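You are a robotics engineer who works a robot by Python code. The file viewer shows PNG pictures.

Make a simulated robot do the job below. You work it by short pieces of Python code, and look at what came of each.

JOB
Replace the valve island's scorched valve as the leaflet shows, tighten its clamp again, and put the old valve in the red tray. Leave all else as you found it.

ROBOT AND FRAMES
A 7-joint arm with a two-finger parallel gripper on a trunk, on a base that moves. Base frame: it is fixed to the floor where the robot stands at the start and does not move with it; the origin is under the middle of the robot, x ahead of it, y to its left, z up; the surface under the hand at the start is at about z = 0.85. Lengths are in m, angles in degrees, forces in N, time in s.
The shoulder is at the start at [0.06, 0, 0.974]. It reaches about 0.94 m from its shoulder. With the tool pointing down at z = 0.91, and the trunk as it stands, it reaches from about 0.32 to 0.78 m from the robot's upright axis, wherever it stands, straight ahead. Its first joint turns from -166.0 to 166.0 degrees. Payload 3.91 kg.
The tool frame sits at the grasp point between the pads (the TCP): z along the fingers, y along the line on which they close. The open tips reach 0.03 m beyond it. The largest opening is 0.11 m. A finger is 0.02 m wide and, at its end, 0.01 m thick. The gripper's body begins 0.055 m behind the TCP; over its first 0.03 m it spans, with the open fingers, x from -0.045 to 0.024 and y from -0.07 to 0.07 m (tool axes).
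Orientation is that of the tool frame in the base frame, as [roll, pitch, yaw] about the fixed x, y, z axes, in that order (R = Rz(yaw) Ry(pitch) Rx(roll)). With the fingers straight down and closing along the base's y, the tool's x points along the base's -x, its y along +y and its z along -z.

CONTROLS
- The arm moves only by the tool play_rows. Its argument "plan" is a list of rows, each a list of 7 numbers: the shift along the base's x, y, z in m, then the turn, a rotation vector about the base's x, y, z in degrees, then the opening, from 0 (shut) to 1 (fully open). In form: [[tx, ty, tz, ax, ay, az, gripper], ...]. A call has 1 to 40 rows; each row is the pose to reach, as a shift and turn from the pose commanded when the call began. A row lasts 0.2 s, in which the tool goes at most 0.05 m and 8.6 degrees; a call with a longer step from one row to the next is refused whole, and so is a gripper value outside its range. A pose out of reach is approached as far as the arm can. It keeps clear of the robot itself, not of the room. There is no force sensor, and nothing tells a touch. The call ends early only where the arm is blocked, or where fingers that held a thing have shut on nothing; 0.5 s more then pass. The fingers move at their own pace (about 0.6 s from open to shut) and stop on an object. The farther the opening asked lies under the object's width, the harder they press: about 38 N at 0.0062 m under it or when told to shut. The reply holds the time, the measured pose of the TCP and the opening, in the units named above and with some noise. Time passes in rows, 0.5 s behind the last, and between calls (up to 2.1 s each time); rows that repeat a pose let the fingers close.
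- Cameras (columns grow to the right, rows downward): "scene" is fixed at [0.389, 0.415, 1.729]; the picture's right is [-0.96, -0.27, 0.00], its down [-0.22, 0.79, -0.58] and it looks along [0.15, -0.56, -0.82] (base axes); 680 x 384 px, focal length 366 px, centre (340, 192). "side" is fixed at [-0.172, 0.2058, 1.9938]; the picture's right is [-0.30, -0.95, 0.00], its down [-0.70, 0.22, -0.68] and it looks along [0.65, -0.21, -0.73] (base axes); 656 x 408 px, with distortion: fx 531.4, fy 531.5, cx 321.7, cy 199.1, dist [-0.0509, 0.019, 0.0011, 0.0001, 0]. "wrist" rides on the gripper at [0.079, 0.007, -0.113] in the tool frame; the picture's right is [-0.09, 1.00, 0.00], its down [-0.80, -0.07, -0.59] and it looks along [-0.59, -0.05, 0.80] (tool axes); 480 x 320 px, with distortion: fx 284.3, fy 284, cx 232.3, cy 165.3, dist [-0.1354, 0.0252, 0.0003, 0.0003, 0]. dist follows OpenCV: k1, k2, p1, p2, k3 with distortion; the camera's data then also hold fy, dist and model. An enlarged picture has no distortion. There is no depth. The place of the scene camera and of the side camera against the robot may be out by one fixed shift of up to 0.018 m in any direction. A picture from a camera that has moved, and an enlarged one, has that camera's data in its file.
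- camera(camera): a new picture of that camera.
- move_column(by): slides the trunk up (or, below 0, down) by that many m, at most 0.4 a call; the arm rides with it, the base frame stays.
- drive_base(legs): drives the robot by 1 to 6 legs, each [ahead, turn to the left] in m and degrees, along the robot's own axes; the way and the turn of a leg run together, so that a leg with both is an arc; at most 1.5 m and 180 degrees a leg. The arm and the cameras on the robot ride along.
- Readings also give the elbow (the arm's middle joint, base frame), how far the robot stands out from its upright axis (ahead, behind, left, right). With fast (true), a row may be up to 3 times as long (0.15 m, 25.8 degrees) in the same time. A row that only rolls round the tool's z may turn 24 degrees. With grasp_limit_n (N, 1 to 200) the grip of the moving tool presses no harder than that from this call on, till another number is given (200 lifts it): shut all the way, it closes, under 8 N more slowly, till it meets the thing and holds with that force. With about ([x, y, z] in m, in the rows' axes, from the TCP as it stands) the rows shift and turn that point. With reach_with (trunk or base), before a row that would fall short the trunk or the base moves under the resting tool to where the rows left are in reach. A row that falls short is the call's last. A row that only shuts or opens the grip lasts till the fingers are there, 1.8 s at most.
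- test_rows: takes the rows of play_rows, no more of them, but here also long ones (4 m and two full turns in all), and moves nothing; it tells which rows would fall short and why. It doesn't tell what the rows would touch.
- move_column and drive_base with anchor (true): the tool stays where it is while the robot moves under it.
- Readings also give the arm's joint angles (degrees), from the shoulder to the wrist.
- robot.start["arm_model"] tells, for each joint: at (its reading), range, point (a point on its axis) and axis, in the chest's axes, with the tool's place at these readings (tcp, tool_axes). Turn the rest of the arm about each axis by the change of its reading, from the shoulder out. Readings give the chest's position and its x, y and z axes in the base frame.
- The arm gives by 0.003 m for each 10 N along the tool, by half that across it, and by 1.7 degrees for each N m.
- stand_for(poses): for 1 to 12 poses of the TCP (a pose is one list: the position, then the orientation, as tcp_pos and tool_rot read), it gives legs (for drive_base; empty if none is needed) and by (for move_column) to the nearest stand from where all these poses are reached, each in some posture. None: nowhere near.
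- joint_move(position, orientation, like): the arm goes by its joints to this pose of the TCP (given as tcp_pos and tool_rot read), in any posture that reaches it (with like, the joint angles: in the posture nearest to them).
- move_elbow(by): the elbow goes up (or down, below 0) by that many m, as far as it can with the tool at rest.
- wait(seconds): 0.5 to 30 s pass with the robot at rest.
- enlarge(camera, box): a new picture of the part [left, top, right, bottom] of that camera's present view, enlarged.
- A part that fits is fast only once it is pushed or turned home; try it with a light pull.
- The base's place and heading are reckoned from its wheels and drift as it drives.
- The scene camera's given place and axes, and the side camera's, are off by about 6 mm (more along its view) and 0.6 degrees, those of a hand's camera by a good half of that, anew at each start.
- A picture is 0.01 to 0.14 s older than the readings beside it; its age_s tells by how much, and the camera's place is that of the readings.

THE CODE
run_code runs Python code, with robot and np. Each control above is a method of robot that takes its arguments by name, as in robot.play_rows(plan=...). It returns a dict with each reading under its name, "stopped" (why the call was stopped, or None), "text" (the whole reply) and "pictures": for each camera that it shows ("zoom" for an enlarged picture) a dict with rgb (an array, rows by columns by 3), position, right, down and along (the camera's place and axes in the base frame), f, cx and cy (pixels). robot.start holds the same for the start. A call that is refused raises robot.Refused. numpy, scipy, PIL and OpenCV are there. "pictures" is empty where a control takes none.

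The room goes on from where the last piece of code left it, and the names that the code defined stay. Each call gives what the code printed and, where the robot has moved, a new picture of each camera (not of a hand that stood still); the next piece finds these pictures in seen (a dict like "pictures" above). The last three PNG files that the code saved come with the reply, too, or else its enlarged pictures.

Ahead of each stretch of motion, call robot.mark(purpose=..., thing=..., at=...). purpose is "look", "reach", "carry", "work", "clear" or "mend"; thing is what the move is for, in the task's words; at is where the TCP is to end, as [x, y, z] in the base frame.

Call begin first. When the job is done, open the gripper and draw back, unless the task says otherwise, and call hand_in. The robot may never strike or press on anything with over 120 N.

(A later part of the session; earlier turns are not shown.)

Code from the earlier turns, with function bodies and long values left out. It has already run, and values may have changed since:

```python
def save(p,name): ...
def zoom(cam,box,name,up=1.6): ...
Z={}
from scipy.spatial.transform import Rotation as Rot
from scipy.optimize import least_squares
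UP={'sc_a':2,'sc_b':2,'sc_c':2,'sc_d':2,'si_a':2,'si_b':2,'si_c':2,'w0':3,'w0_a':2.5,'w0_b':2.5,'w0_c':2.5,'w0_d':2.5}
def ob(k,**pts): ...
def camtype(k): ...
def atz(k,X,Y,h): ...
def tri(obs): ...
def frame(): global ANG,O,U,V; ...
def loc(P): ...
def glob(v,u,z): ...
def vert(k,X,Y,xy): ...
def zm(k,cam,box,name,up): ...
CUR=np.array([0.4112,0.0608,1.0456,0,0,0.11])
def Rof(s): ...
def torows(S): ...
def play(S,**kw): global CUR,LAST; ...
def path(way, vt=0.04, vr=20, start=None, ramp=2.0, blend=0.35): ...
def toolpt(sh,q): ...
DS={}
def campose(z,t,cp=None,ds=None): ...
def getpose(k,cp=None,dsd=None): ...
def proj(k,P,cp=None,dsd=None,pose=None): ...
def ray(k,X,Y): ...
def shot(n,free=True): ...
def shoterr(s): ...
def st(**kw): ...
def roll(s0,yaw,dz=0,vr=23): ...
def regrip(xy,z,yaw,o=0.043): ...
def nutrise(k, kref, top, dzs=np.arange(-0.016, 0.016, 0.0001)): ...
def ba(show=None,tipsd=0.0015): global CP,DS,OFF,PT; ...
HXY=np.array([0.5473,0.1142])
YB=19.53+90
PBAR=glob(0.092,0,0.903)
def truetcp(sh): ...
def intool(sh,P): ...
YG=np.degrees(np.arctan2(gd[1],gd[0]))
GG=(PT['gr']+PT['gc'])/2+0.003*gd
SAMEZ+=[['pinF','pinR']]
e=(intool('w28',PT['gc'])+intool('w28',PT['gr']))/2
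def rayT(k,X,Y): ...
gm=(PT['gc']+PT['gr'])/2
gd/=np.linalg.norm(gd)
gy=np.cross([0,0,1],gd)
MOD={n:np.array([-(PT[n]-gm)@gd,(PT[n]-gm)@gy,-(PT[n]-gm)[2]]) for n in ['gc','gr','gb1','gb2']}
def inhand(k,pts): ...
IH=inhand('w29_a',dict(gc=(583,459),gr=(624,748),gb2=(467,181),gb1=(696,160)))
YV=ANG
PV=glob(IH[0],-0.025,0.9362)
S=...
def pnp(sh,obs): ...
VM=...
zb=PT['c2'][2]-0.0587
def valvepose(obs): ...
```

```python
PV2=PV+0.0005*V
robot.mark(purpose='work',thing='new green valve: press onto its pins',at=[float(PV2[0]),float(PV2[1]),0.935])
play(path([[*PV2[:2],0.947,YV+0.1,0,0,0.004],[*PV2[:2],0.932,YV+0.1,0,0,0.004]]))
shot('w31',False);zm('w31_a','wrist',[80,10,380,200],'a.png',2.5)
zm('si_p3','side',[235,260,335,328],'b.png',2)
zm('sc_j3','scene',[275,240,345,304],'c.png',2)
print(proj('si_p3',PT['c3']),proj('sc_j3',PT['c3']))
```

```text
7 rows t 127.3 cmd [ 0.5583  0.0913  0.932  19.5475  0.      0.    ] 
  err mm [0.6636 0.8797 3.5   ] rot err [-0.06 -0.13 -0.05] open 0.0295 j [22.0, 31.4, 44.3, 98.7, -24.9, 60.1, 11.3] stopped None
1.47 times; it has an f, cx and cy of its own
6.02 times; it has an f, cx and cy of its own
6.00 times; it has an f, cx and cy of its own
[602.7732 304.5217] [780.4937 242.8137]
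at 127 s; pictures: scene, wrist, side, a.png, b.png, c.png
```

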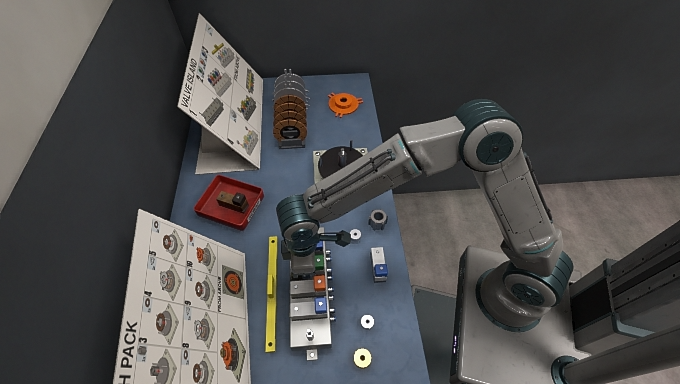

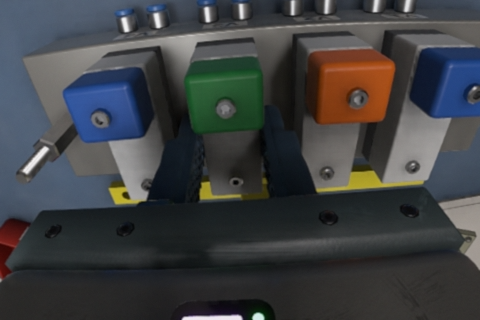

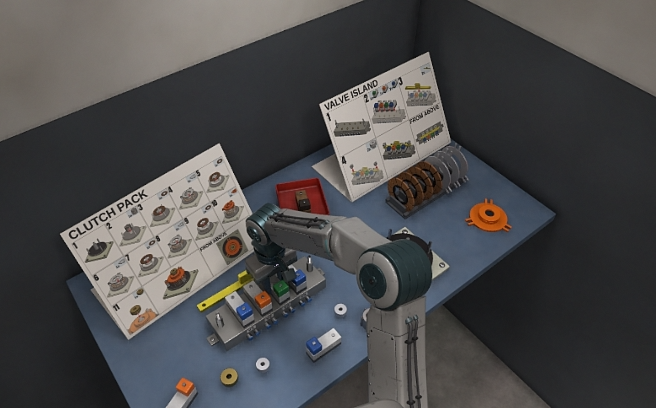

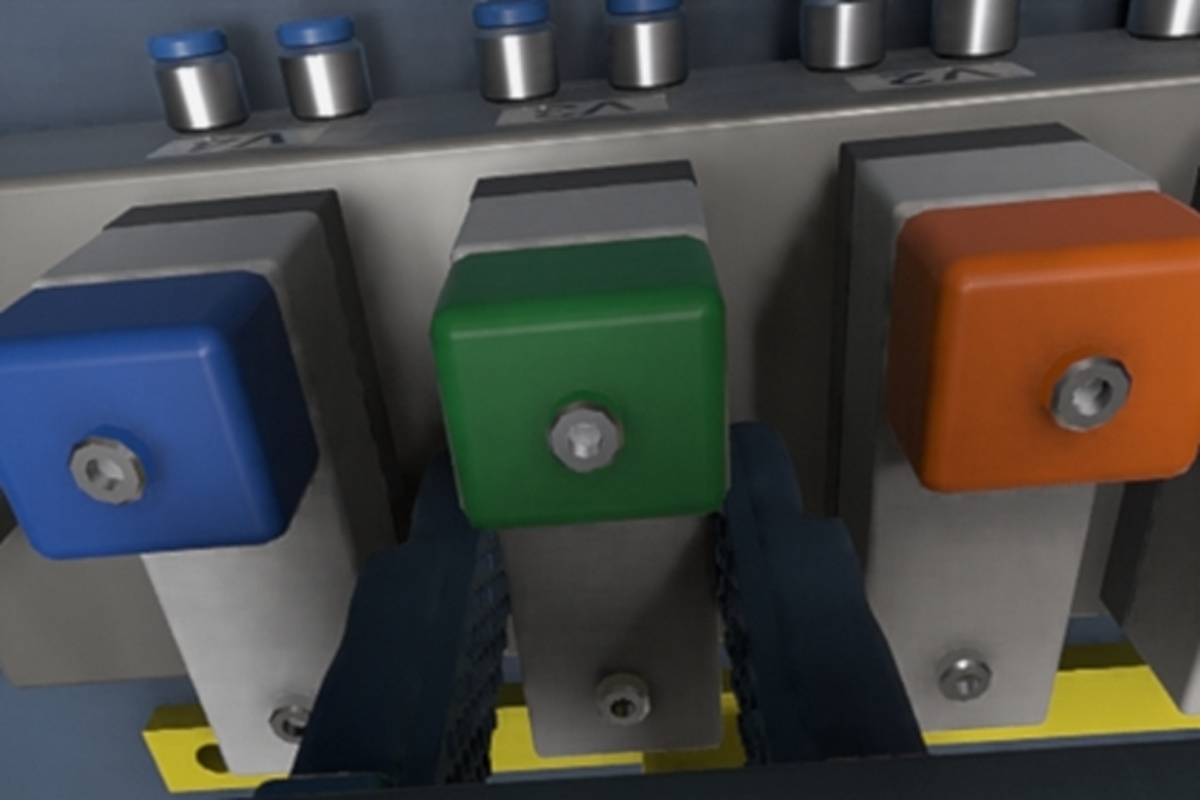

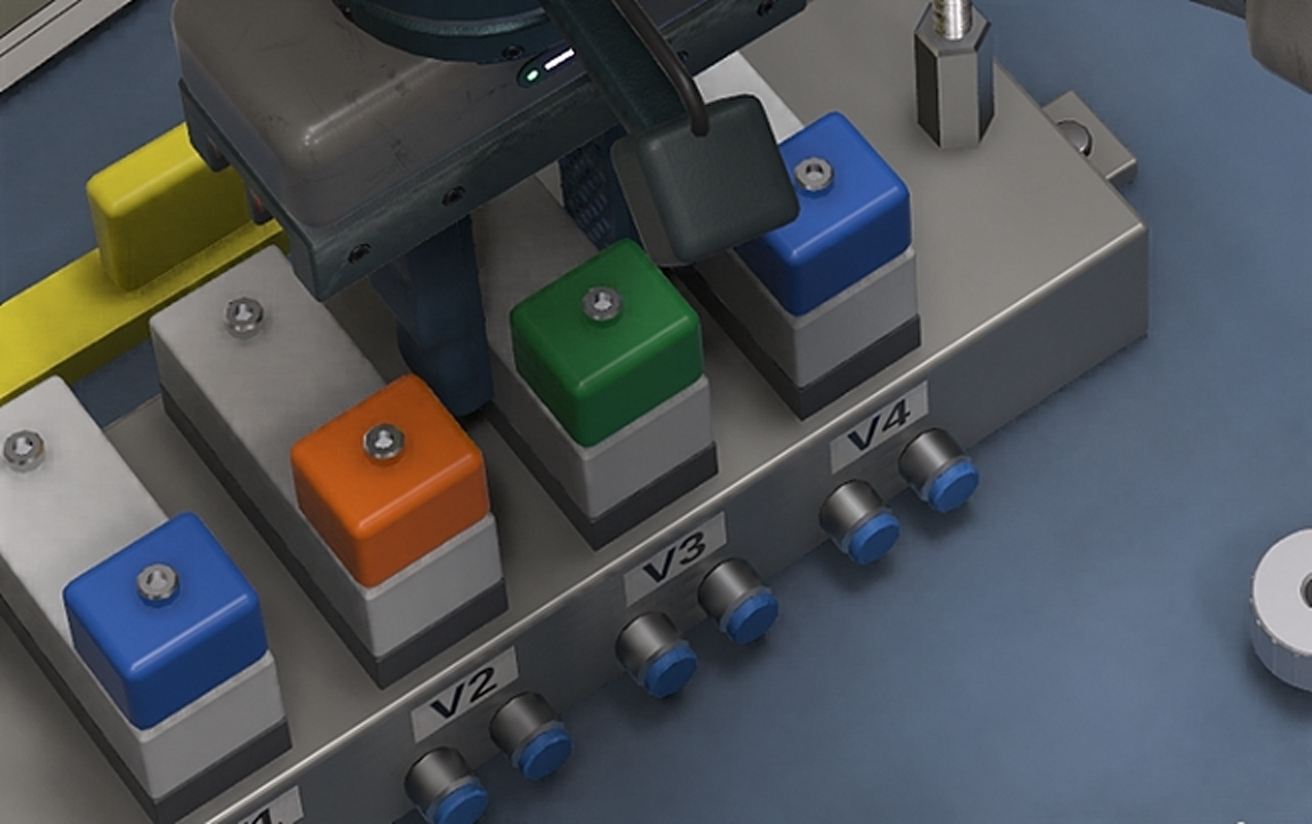

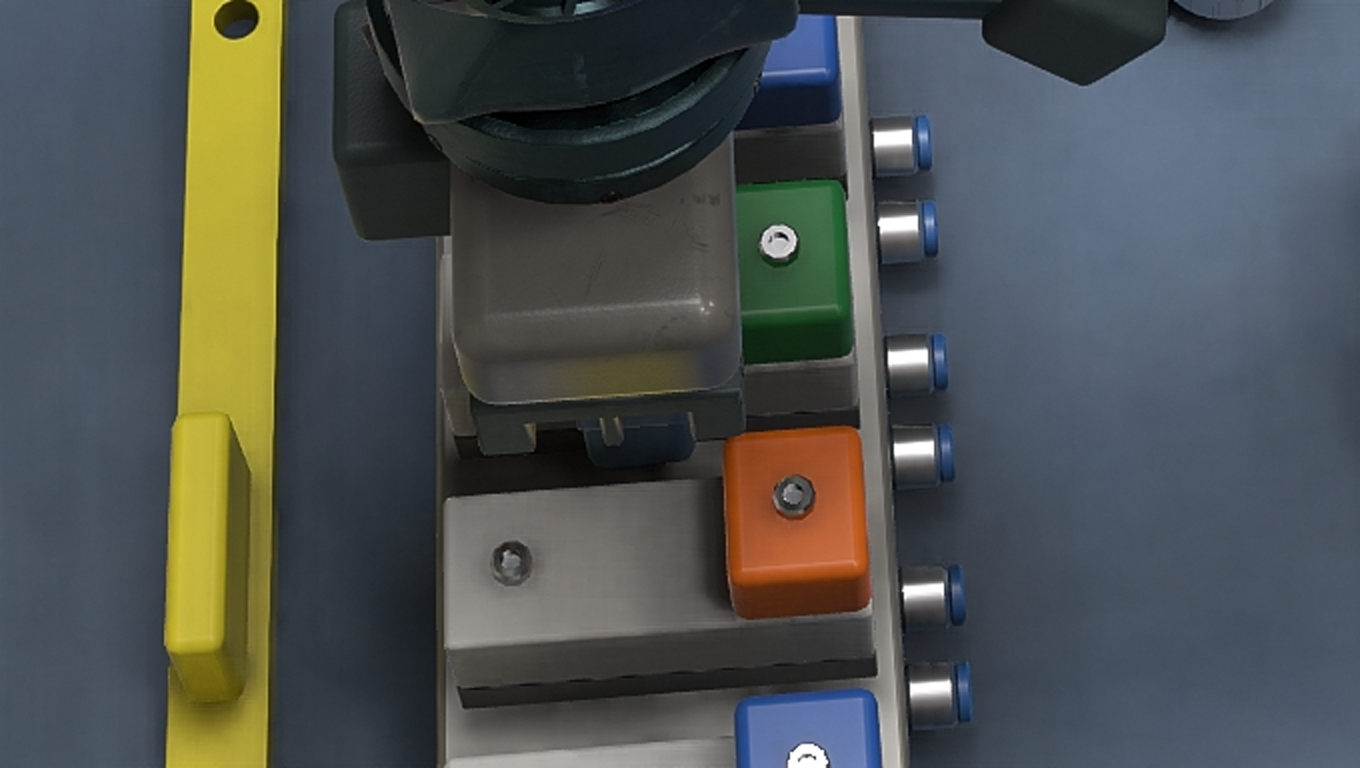

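```python
pnp('w31',[('w31_a','c4',105,470),('w31_a','c2',1093,393),('w31_a','r2',967,679)])
x=valvepose([('w31_a','gc',585,437),('w31_a','gr',623,706),('w31_a','bfr',477,179),('w31_a','bfl',690,160),('si_p3','gc',602,301),('si_p3','bfl',597,551),('si_p3','bfr',718,474),('sc_j3','gc',779,241),('sc_j3','brl',462,459)])
valvepose([('w31_a','gc',1093,393),('w31_a','gr',967,679),('w31_a','bfr',841,143),('w31_a','bfl',1058,123),('si_p3','gc',384,439),('si_p3','bfl',384,689),('si_p3','bfr',509,610),('sc_j3','gc',793,493),('sc_j3','brl',463,708)])
valvepose([('w31_a','gc',105,470),('w31_a','gr',291,724),('w31_a','bfr',132,207),('w31_a','bfl',335,189),('si_p3','gc',814,172),('si_p3','bfl',803,419),('si_p3','bfr',921,344),('sc_j','gc',769,8),('sc_j','brl',461,229)])
zm('si_q','side',[262,272,308,302],'a.png',2)
zm('w31_b','wrist',[130,10,330,90],'b.png',2.5)
```

```text
pnp [-0.   -0.04 -0.04] [-1.26  0.55 -1.11] [ 0.2 -0.   0.2 -0.4 -0.4  0.2 -0.  -0.3 -0.2 -1.3  0.5 -1.1]
valve bottom dv,du,dz mm [ 0.69 -0.42  0.11] rot [-0.04 -0.14  0.06] [-0.07 -0.04  0.11 -0.13 -0.16 -0.61  0.21 -0.77  0.15  0.1  -0.45 -0.07  0.32 -0.68 -0.23  0.01 -1.09  0.12]
valve bottom dv,du,dz mm [ 0.49 49.74 -0.2 ] rot [-0.16 -0.25  0.14] [-0.22 -0.07 -0.1   0.21 -0.5  -0.48  0.43 -0.69 -0.01  0.22 -0.49  0.08  0.26 -0.72 -0.14  0.19 -0.77  0.14]
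valve bottom dv,du,dz mm [  0.52 -50.23  -0.13] rot [ 0.12 -0.28  0.  ] [-0.16  0.01  0.47  0.09 -0.52 -0.37  0.28 -0.5   0.22  0.07 -0.39  0.3   0.21 -0.14 -0.26 -0.08 -0.97 -0.12]
13.66 times; it has an f, cx and cy of its own
2.26 times; it has an f, cx and cy of its own
at 127 s; pictures: a.png, b.png
```

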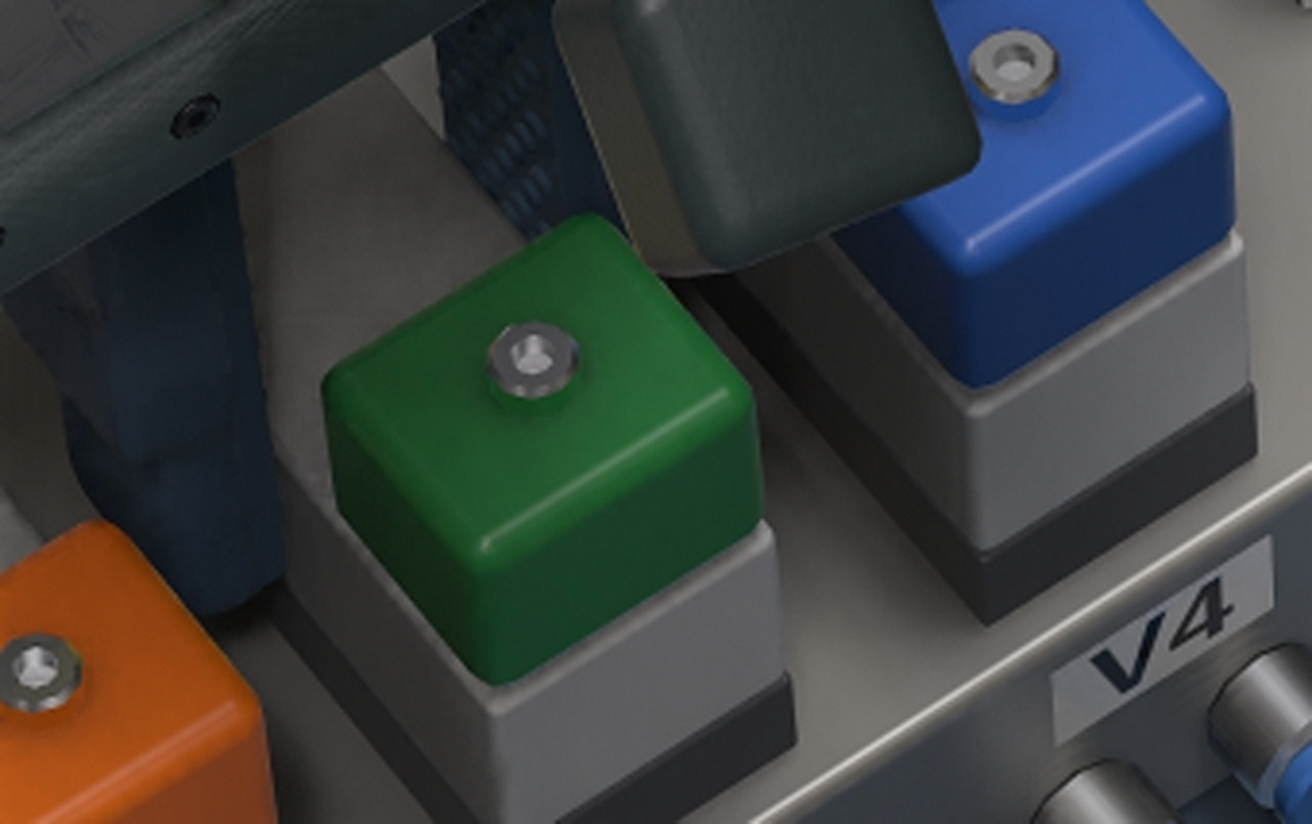

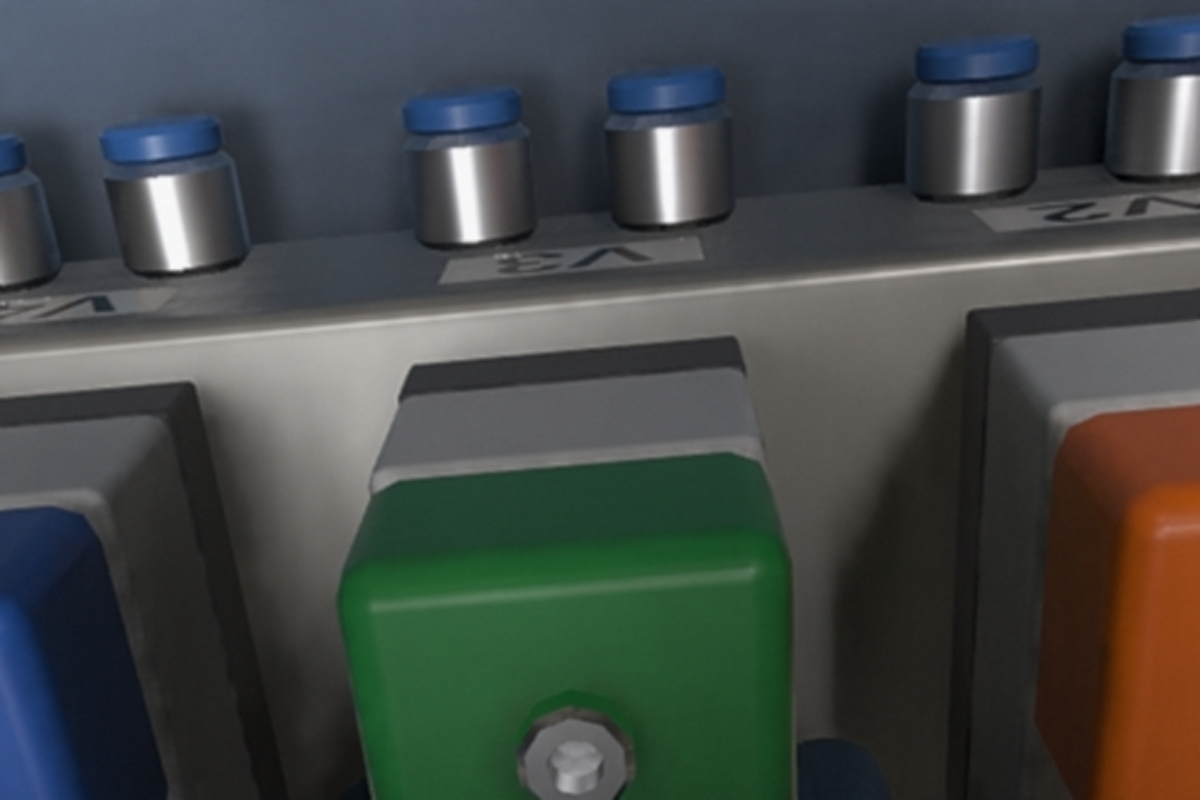

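```python
T=PT['gb1'][2]
h1=atz('sc_h',575.5,684,T+0.0085);h2=atz('sc_i',236,79,T+0.0085);c=(h1+h2)/2;d=h1-h2
yb=np.degrees(np.arctan2(d[1],d[0]));print(loc(h1),loc(h2),c,yb,np.linalg.norm(d),PBAR)
robot.mark(purpose='clear',thing='new green valve',at=[float(PV2[0]),float(PV2[1]),0.99])
s=st(z=0.9355,o=0.037)
play([s])
GB=np.r_[c[:2],0.903]
robot.mark(purpose='reach',thing='clamp bar',at=[float(a) for a in GB])
if np.linalg.norm(GB-PBAR)<0.003 and abs(yb-YB)<1:
    play(path([[*PV2[:2],0.988,CUR[3],0,0.037,0.02],[*glob(0.03,-0.018,1.003),45,0,0.034],[*glob(0.088,0,0.99),100,0,0.03],[*GB[:2],0.955,yb,0,0.03,0.03],[*GB[:2],0.92,yb,0,0.03,0.02],[*GB,yb,0,0.03,0.01]]))
    shot('w32');zm('w32_a','wrist',[110,20,350,180],'a.png',2.5)
    zm('sc_j4','scene',[275,240,345,304],'b.png',2)
    zm('si_p4','side',[235,260,335,328],'c.png',2)
```

```text
[0.0916 0.1274 0.8562] [ 0.0917 -0.1286  0.8562] [0.6335 0.1438 0.8562] 109.4699149019275 0.256023487530063 [0.6337 0.1449 0.903 ]
1 rows t 128.3 cmd [ 0.5583  0.0913  0.9355 19.5475  0.      0.037 ] 
  err mm [ 0.7636  0.4797 -0.2   ] rot err [-0.06 -0.13 -0.15] open 0.0372 j [22.0, 31.3, 44.3, 98.7, -24.8, 60.1, 11.2] stopped None
19 rows t 132.2 cmd [  0.6335   0.1438   0.903  109.4699   0.       0.03  ] 
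  err mm [-0.7404 -0.5699  1.1   ] rot err [-0.07  0.19 -0.17] open 0.0312 j [18.6, 52.2, 58.0, 80.5, -44.7, 72.0, -66.3] stopped None
1.88 times; it has an f, cx and cy of its own
6.00 times; it has an f, cx and cy of its own
6.02 times; it has an f, cx and cy of its own
at 132 s; pictures: scene, wrist, side, a.png, b.png, c.png
```

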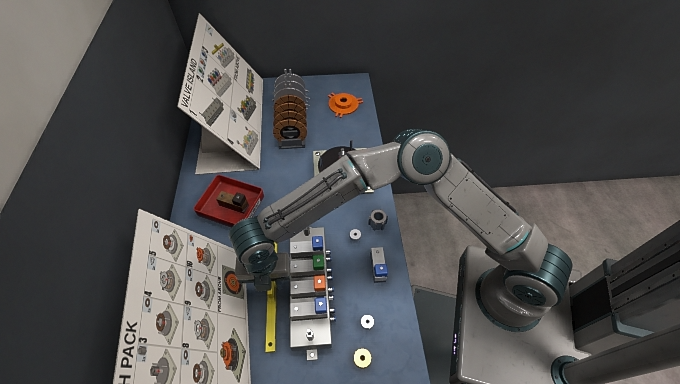

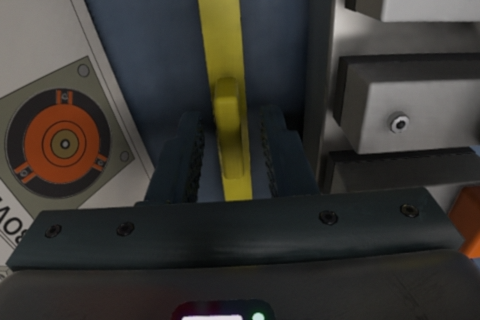

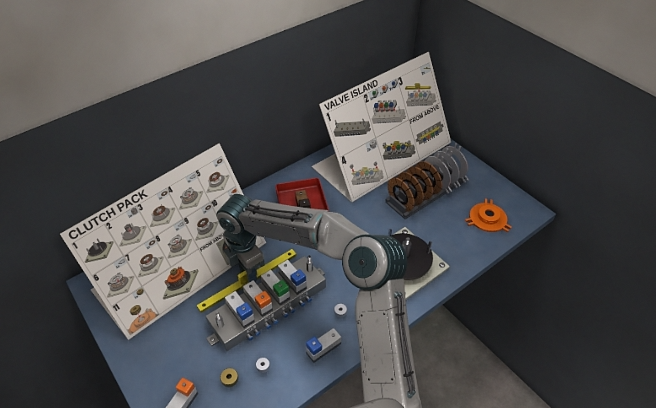

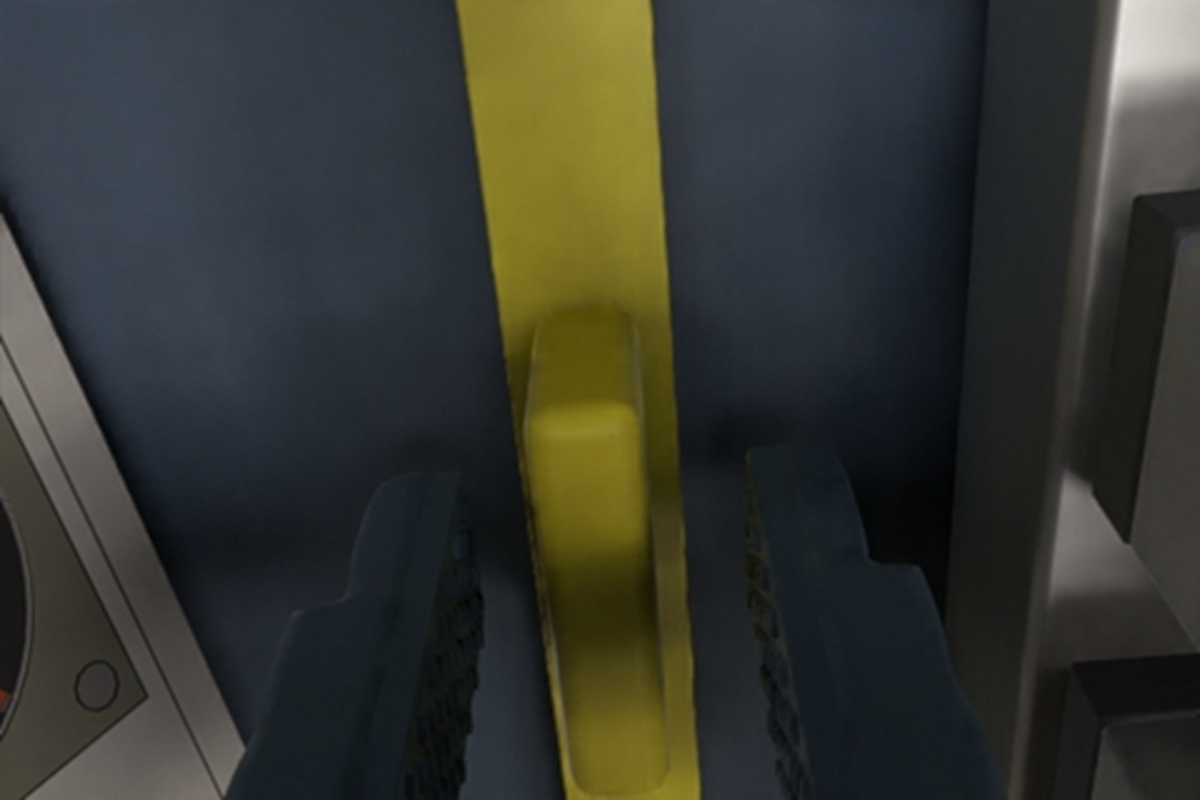

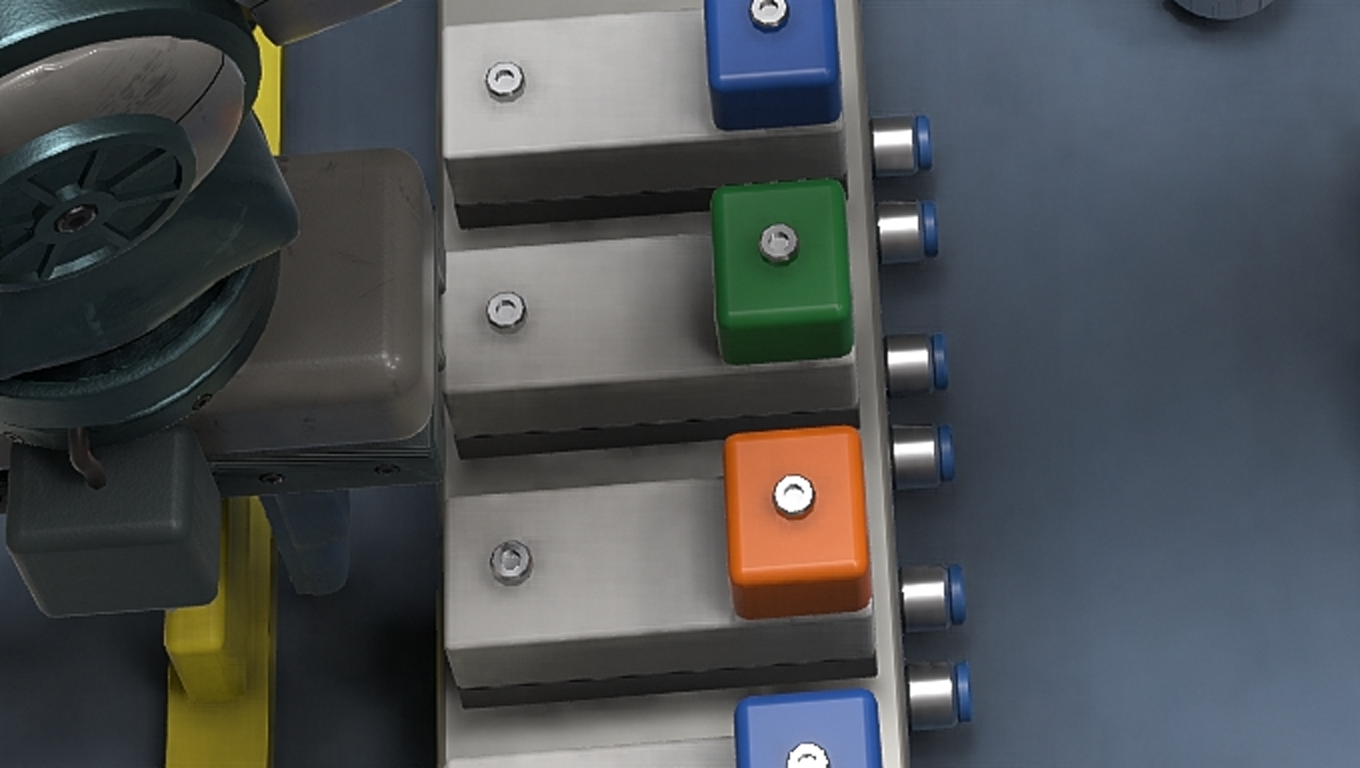

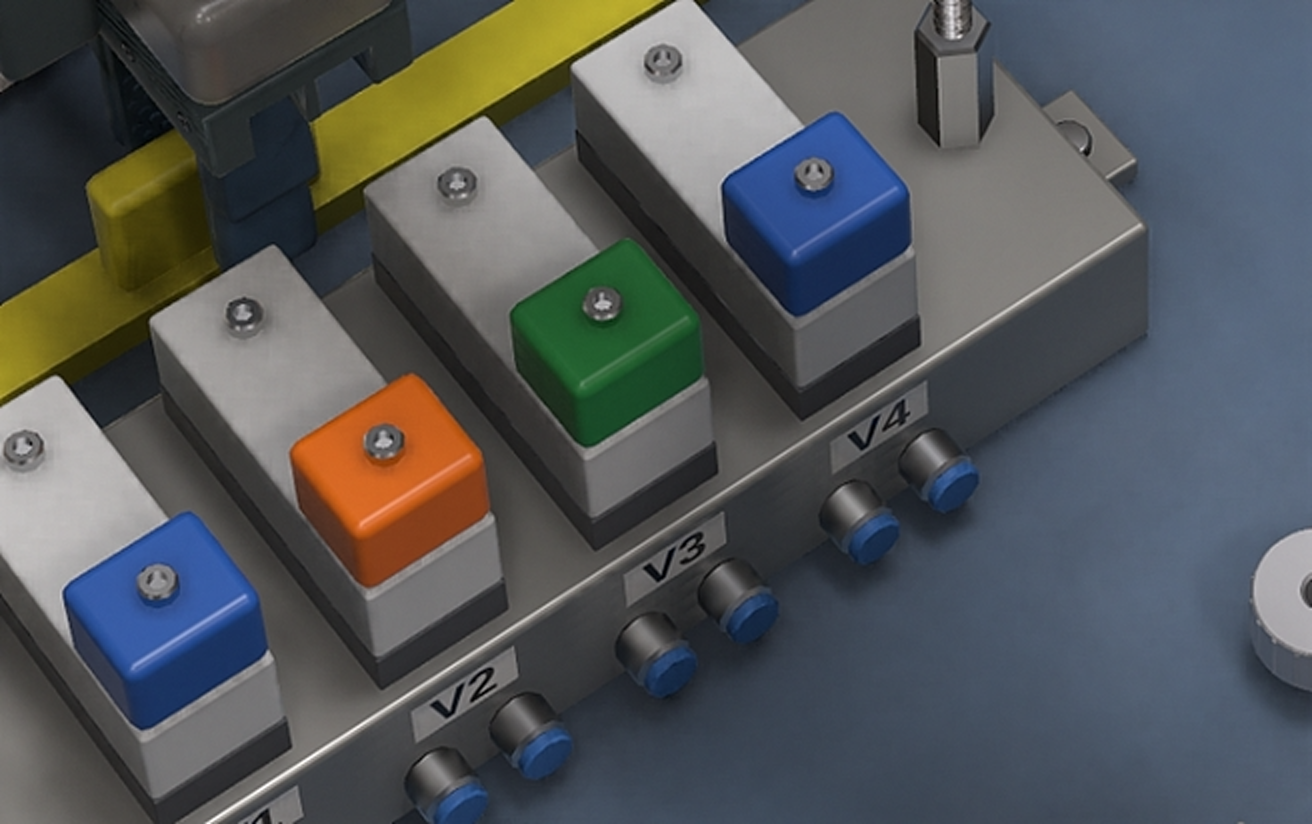

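```python
GB2=GB+0.0007*V+0.0008*U
r=play([st(x=GB2[0],y=GB2[1],o=0)])
robot.mark(purpose='carry',thing='clamp bar onto its studs',at=[float(HXY[0]),float(HXY[1]),0.977])
if 0.0105<r['opening']<0.0125:
    play(path([[*GB2[:2],0.92,yb,0,0,0.012],[*GB2[:2],0.995,yb,0,0,0.028],[*glob(0.07,0,1.022),YB,0,0,0.028],[*glob(0.008,0,1.022),YB,0,0,0.025],[*HXY,1.016,YB,0,0,0.01],[*HXY,1.008,YB,0,0,0.006]]))
    shot('w33'); Z['w33_a']=robot.enlarge(camera='wrist',box=[110,20,350,180])['pictures']['zoom'];UP['w33_a']=2.5
    zm('si_A4','side',[175,275,275,343],'a.png',2)
    zm('si_B4','side',[265,235,365,303],'b.png',2)
    zm('sc_A4','scene',[275,295,345,359],'c.png',2)
```

```text
1 rows t 133.0 cmd [  0.6339   0.1448   0.903  109.4699   0.       0.    ] 
  err mm [ 0.7659  0.0426 -0.2   ] rot err [-0.03  0.09 -0.17] open 0.0114 j [18.4, 52.3, 57.9, 80.3, -44.8, 72.0, -66.2] stopped None
13 rows t 135.8 cmd [  0.5473   0.1142   1.008  109.53     0.       0.    ] 
  err mm [ 0.6 -0.6 -1.1] rot err [-0.07  0.19 -0.33] open 0.0115 j [33.3, 35.8, 68.9, 93.7, -34.3, 74.9, -67.9] stopped None
5.98 times; it has an f, cx and cy of its own
6.04 times; it has an f, cx and cy of its own
6.00 times; it has an f, cx and cy of its own
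at 136 s; pictures: scene, wrist, side, a.png, b.png, c.png
```

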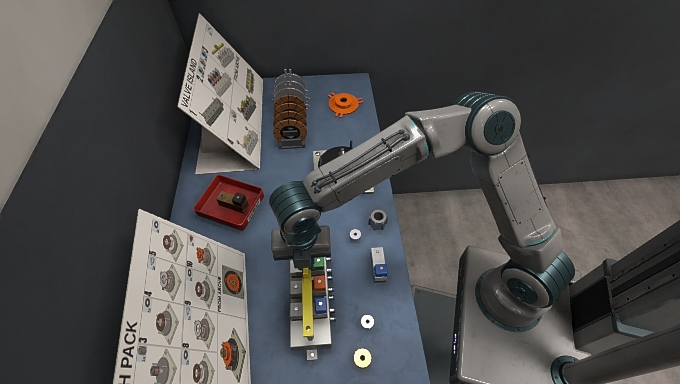

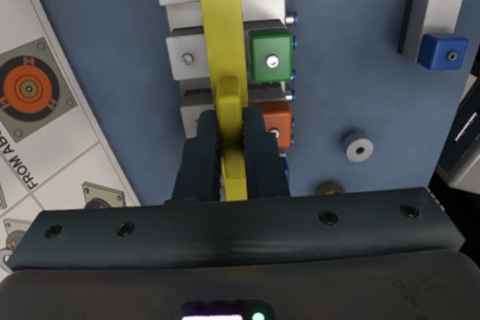

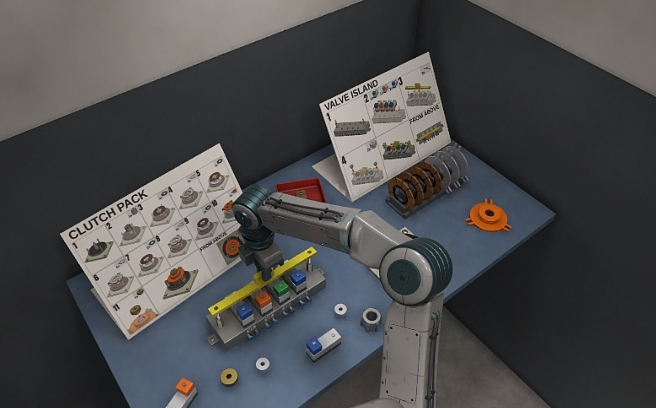

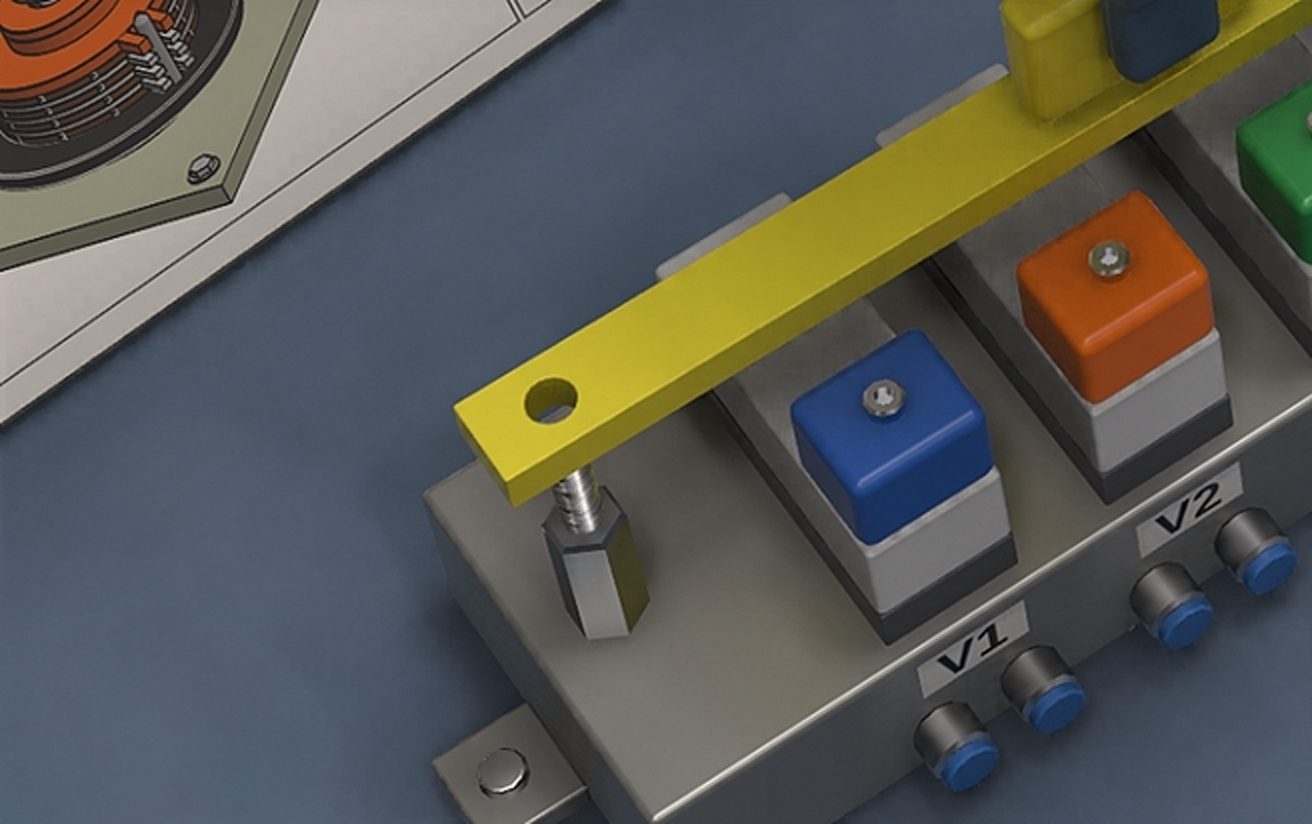

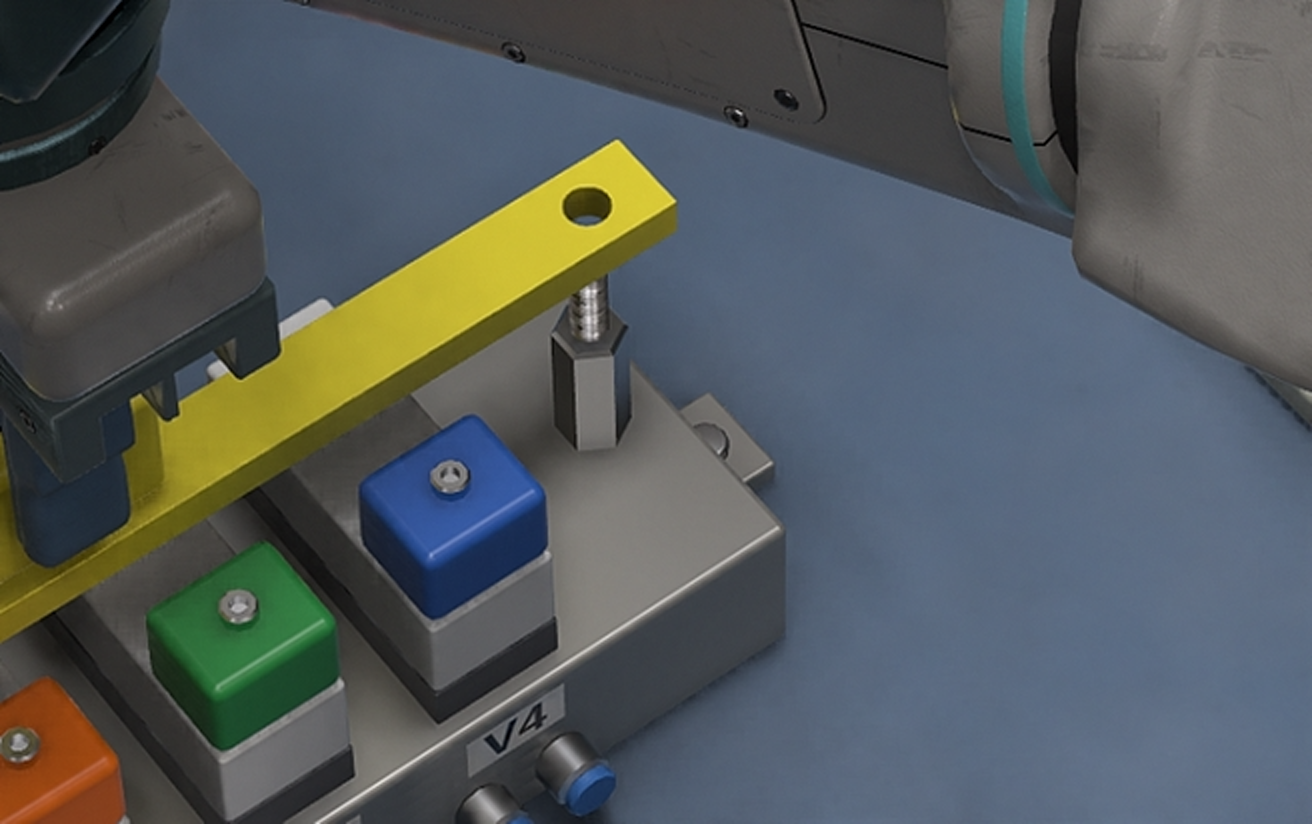

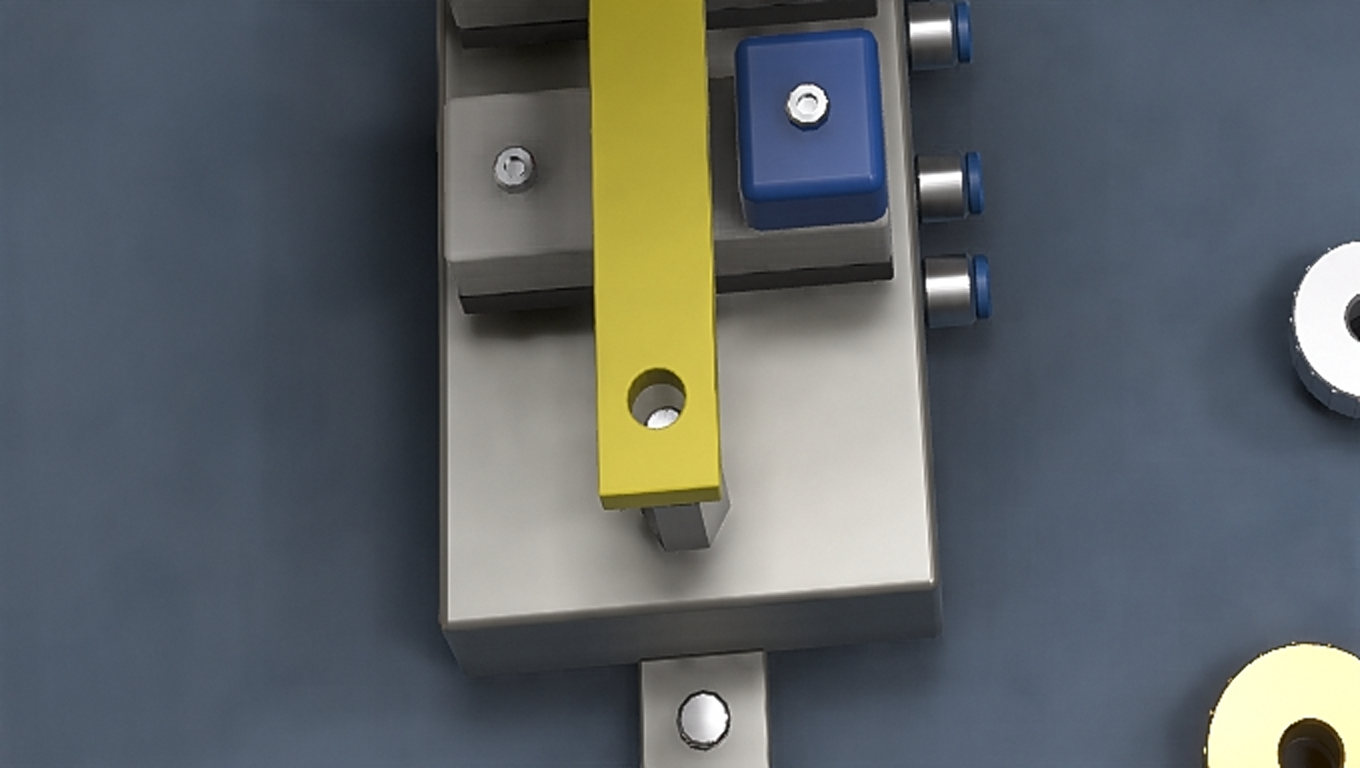

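```python
hA=tri([('si_A4',551.5,401),('sc_A4',657,399)]);hB=atz('si_B4',587.5,206,hA[2]);print(loc(hA),loc(hB))
e=(loc(hA)+loc(hB))/2;dy=np.degrees((loc(hA)[0]-loc(hB)[0])/0.256);print(e,dy)
if np.abs(e[:2]).max()<0.0012 and abs(dy)<0.3:
    H2=HXY-0.7*(e[0]*V+e[1]*U)[:2];Y2=YB+0.7*dy
    play(path([[*H2,1.005,Y2,0,0,0.003],[*H2,0.996,Y2,0,0,0.004],[*H2,0.976,Y2,0,0,0.007]]))
    zm('si_A5','side',[175,275,275,343],'a.png',2)
    zm('si_B5','side',[265,235,365,303],'b.png',2)
    zm('sc_A5','scene',[275,295,345,359],'c.png',2)
```

```text
[0.0002 0.1277 0.9622] [-0.0002 -0.1283  0.9622]
[-0.     -0.0003  0.9622] 0.09229393965910702
9 rows t 137.7 cmd [  0.5473   0.1144   0.976  109.5946   0.       0.    ] 
  err mm [-1.0585 -1.1828  0.5   ] rot err [-0.07  0.19  0.21] open 0.0115 j [32.5, 37.4, 67.0, 96.5, -36.2, 71.1, -67.0] stopped None
5.98 times; it has an f, cx and cy of its own
6.04 times; it has an f, cx and cy of its own
6.00 times; it has an f, cx and cy of its own
at 138 s; pictures: scene, wrist, side, a.png, b.png, c.png
```

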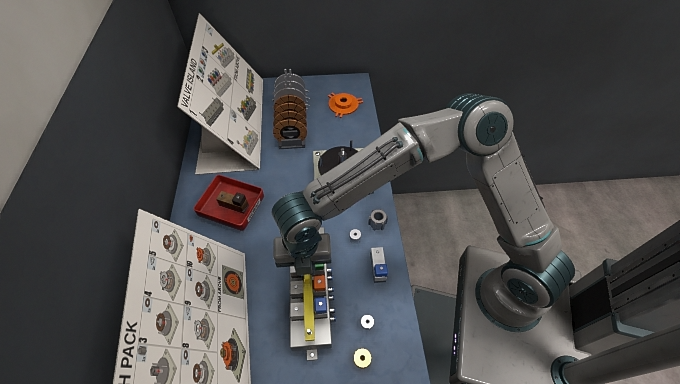

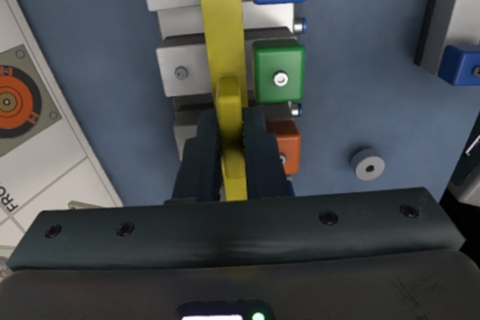

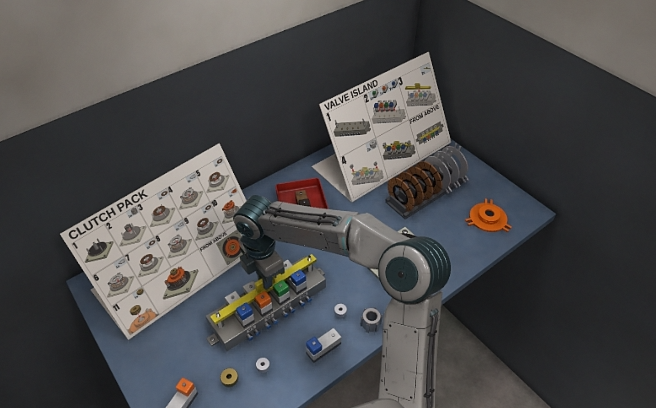

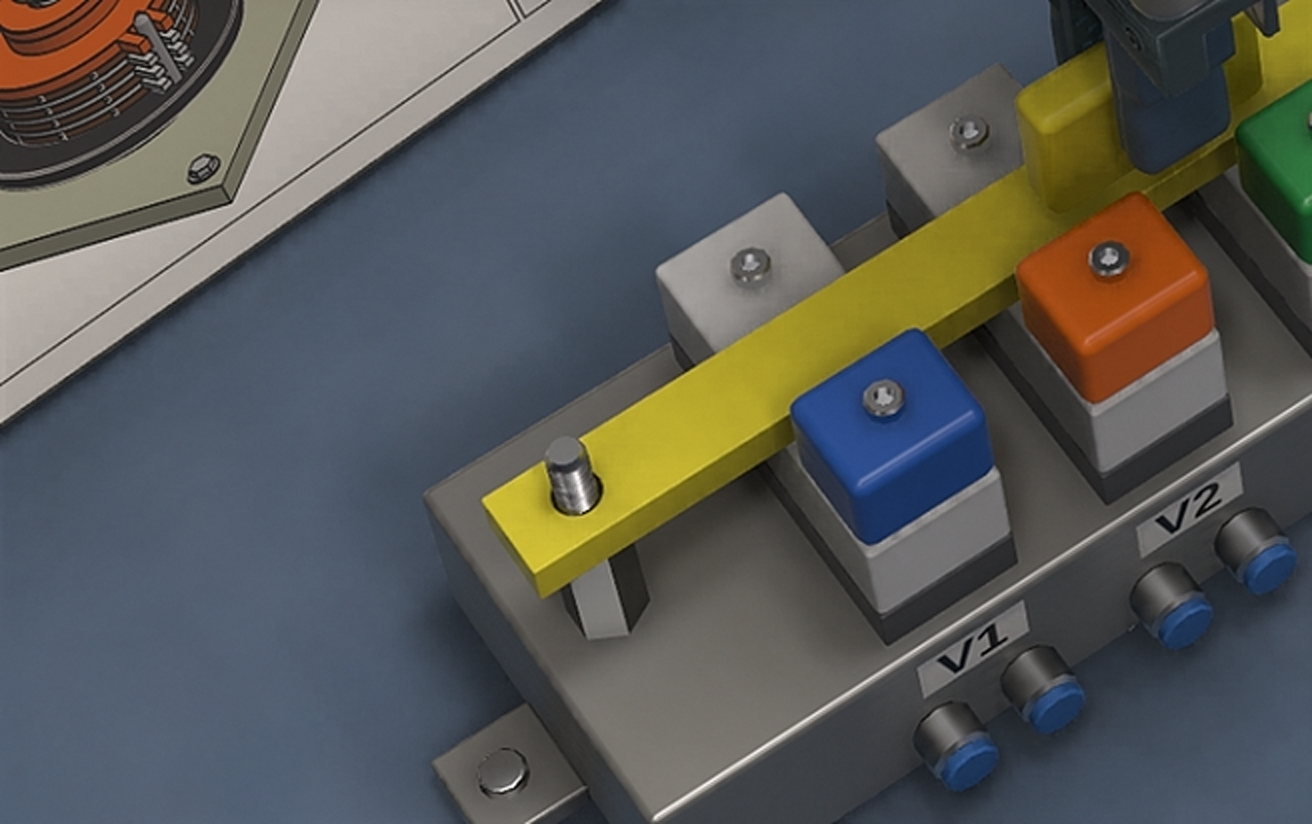

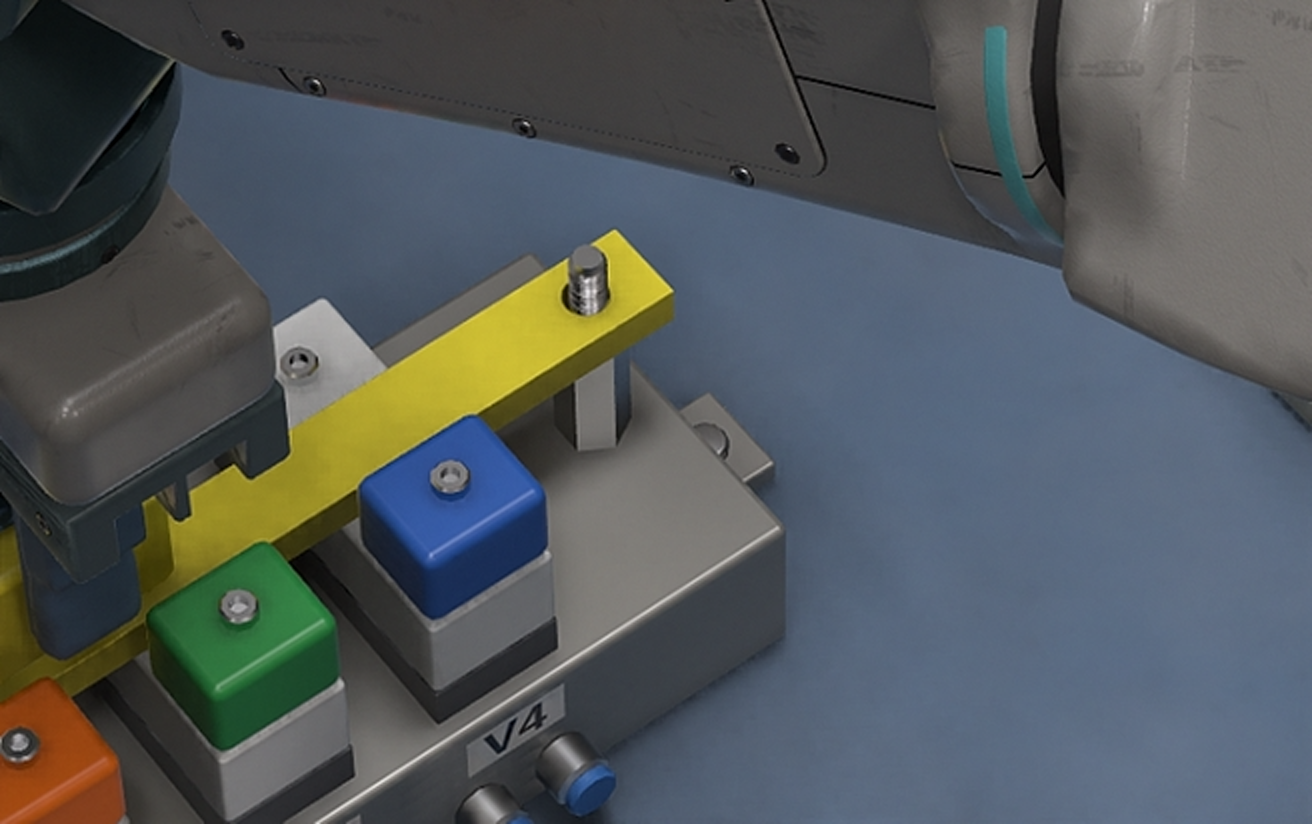

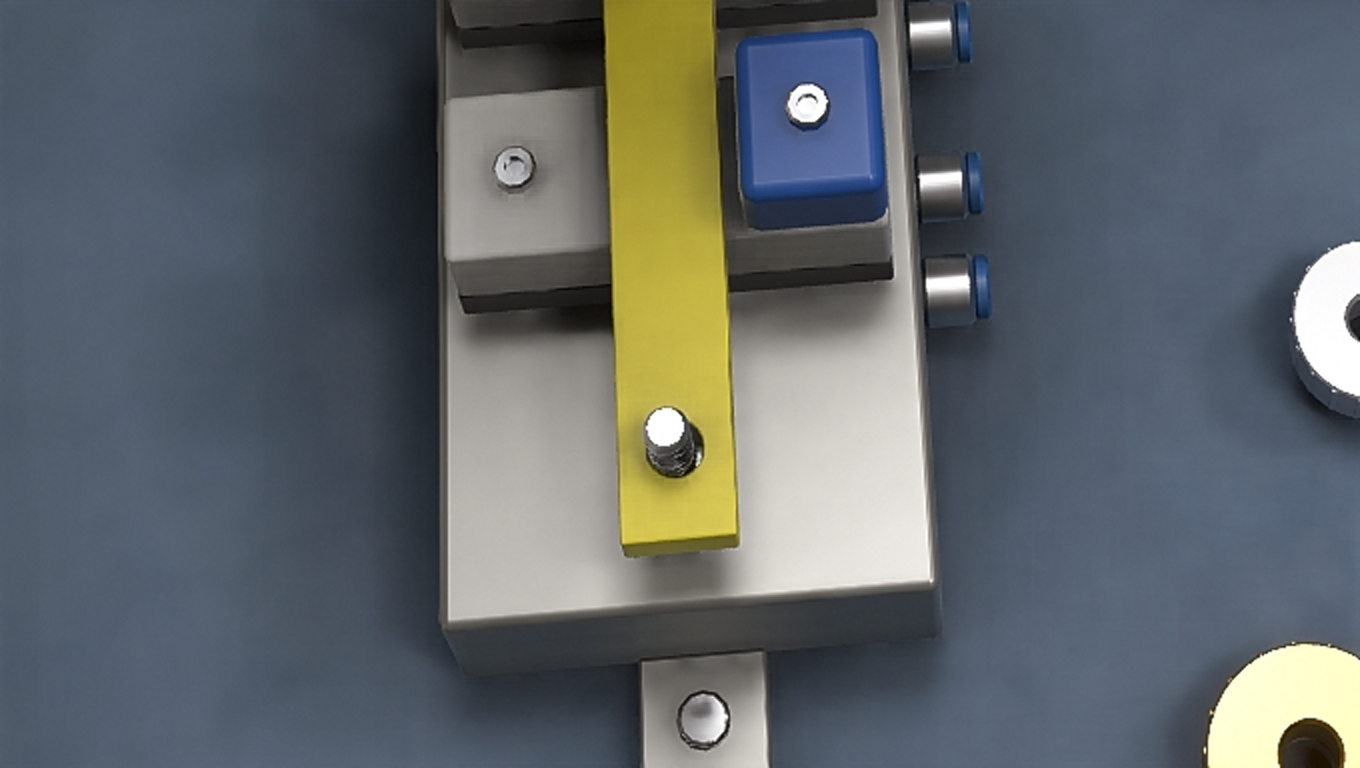

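```python
print(PT['nA2'],PT['nB2'],PT['nutA'],PT['nutB'],intool('w11',PT['nA2']),intool('w18',PT['nB2']))
robot.mark(purpose='clear',thing='clamp bar',at=[float(HXY[0]),float(HXY[1]),1.01])
play([st(z=0.977,yaw=YB-0.15,o=0.026)])
NA=np.r_[PT['nA2'][:2],0.885]
robot.mark(purpose='reach',thing='left thumb nut',at=[float(a) for a in NA])
play(path([[*H2,1.008,YB,0,0.03,0.02],[*glob(-0.03,0.025,1.015),110,0,0.04],[*glob(-0.115,0.09,0.975),110,0,0.046],[*NA[:2],0.93,110,0,0.046,0.03],[*NA,110,0,0.046,0.014]]))
shot('w34');zm('w34_a','wrist',[150,65,330,185],'a.png',2.5)
print('axis px',[proj('w34_a',toolpt('w34',[0,0,z]),None,{}) for z in (0.014,0.015,0.016)])
```

```text
[0.3914 0.164  0.8695] [ 0.4704 -0.0474  0.8696] [0.5043 0.2345 0.9532] [ 0.5895 -0.0069  0.9532] [0.0009 0.0013 0.0153] [0.0001 0.0024 0.0153]
1 rows t 138.3 cmd [  0.5473   0.1144   0.977  109.38     0.       0.026 ] 
  err mm [-1.0585 -1.0828 -0.6   ] rot err [-0.1   0.28 -0.18] open 0.0266 j [32.4, 37.3, 66.8, 96.6, -36.1, 71.0, -66.5] stopped None
13 rows t 141.3 cmd [  0.3914   0.164    0.885  110.       0.       0.046 ] 
  err mm [ 0.0934 -1.0031  0.6   ] rot err [ 0.  -0.  -0.4] open 0.0445 j [31.3, 26.7, 68.1, 128.4, -34.9, 46.7, -49.7] stopped None
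2.58 times; it has an f, cx and cy of its own
axis px [array([529.2613, 528.7618]), array([529.3117, 521.9917]), array([529.3616, 515.2961])]
at 141 s; pictures: scene, wrist, side, a.png
```

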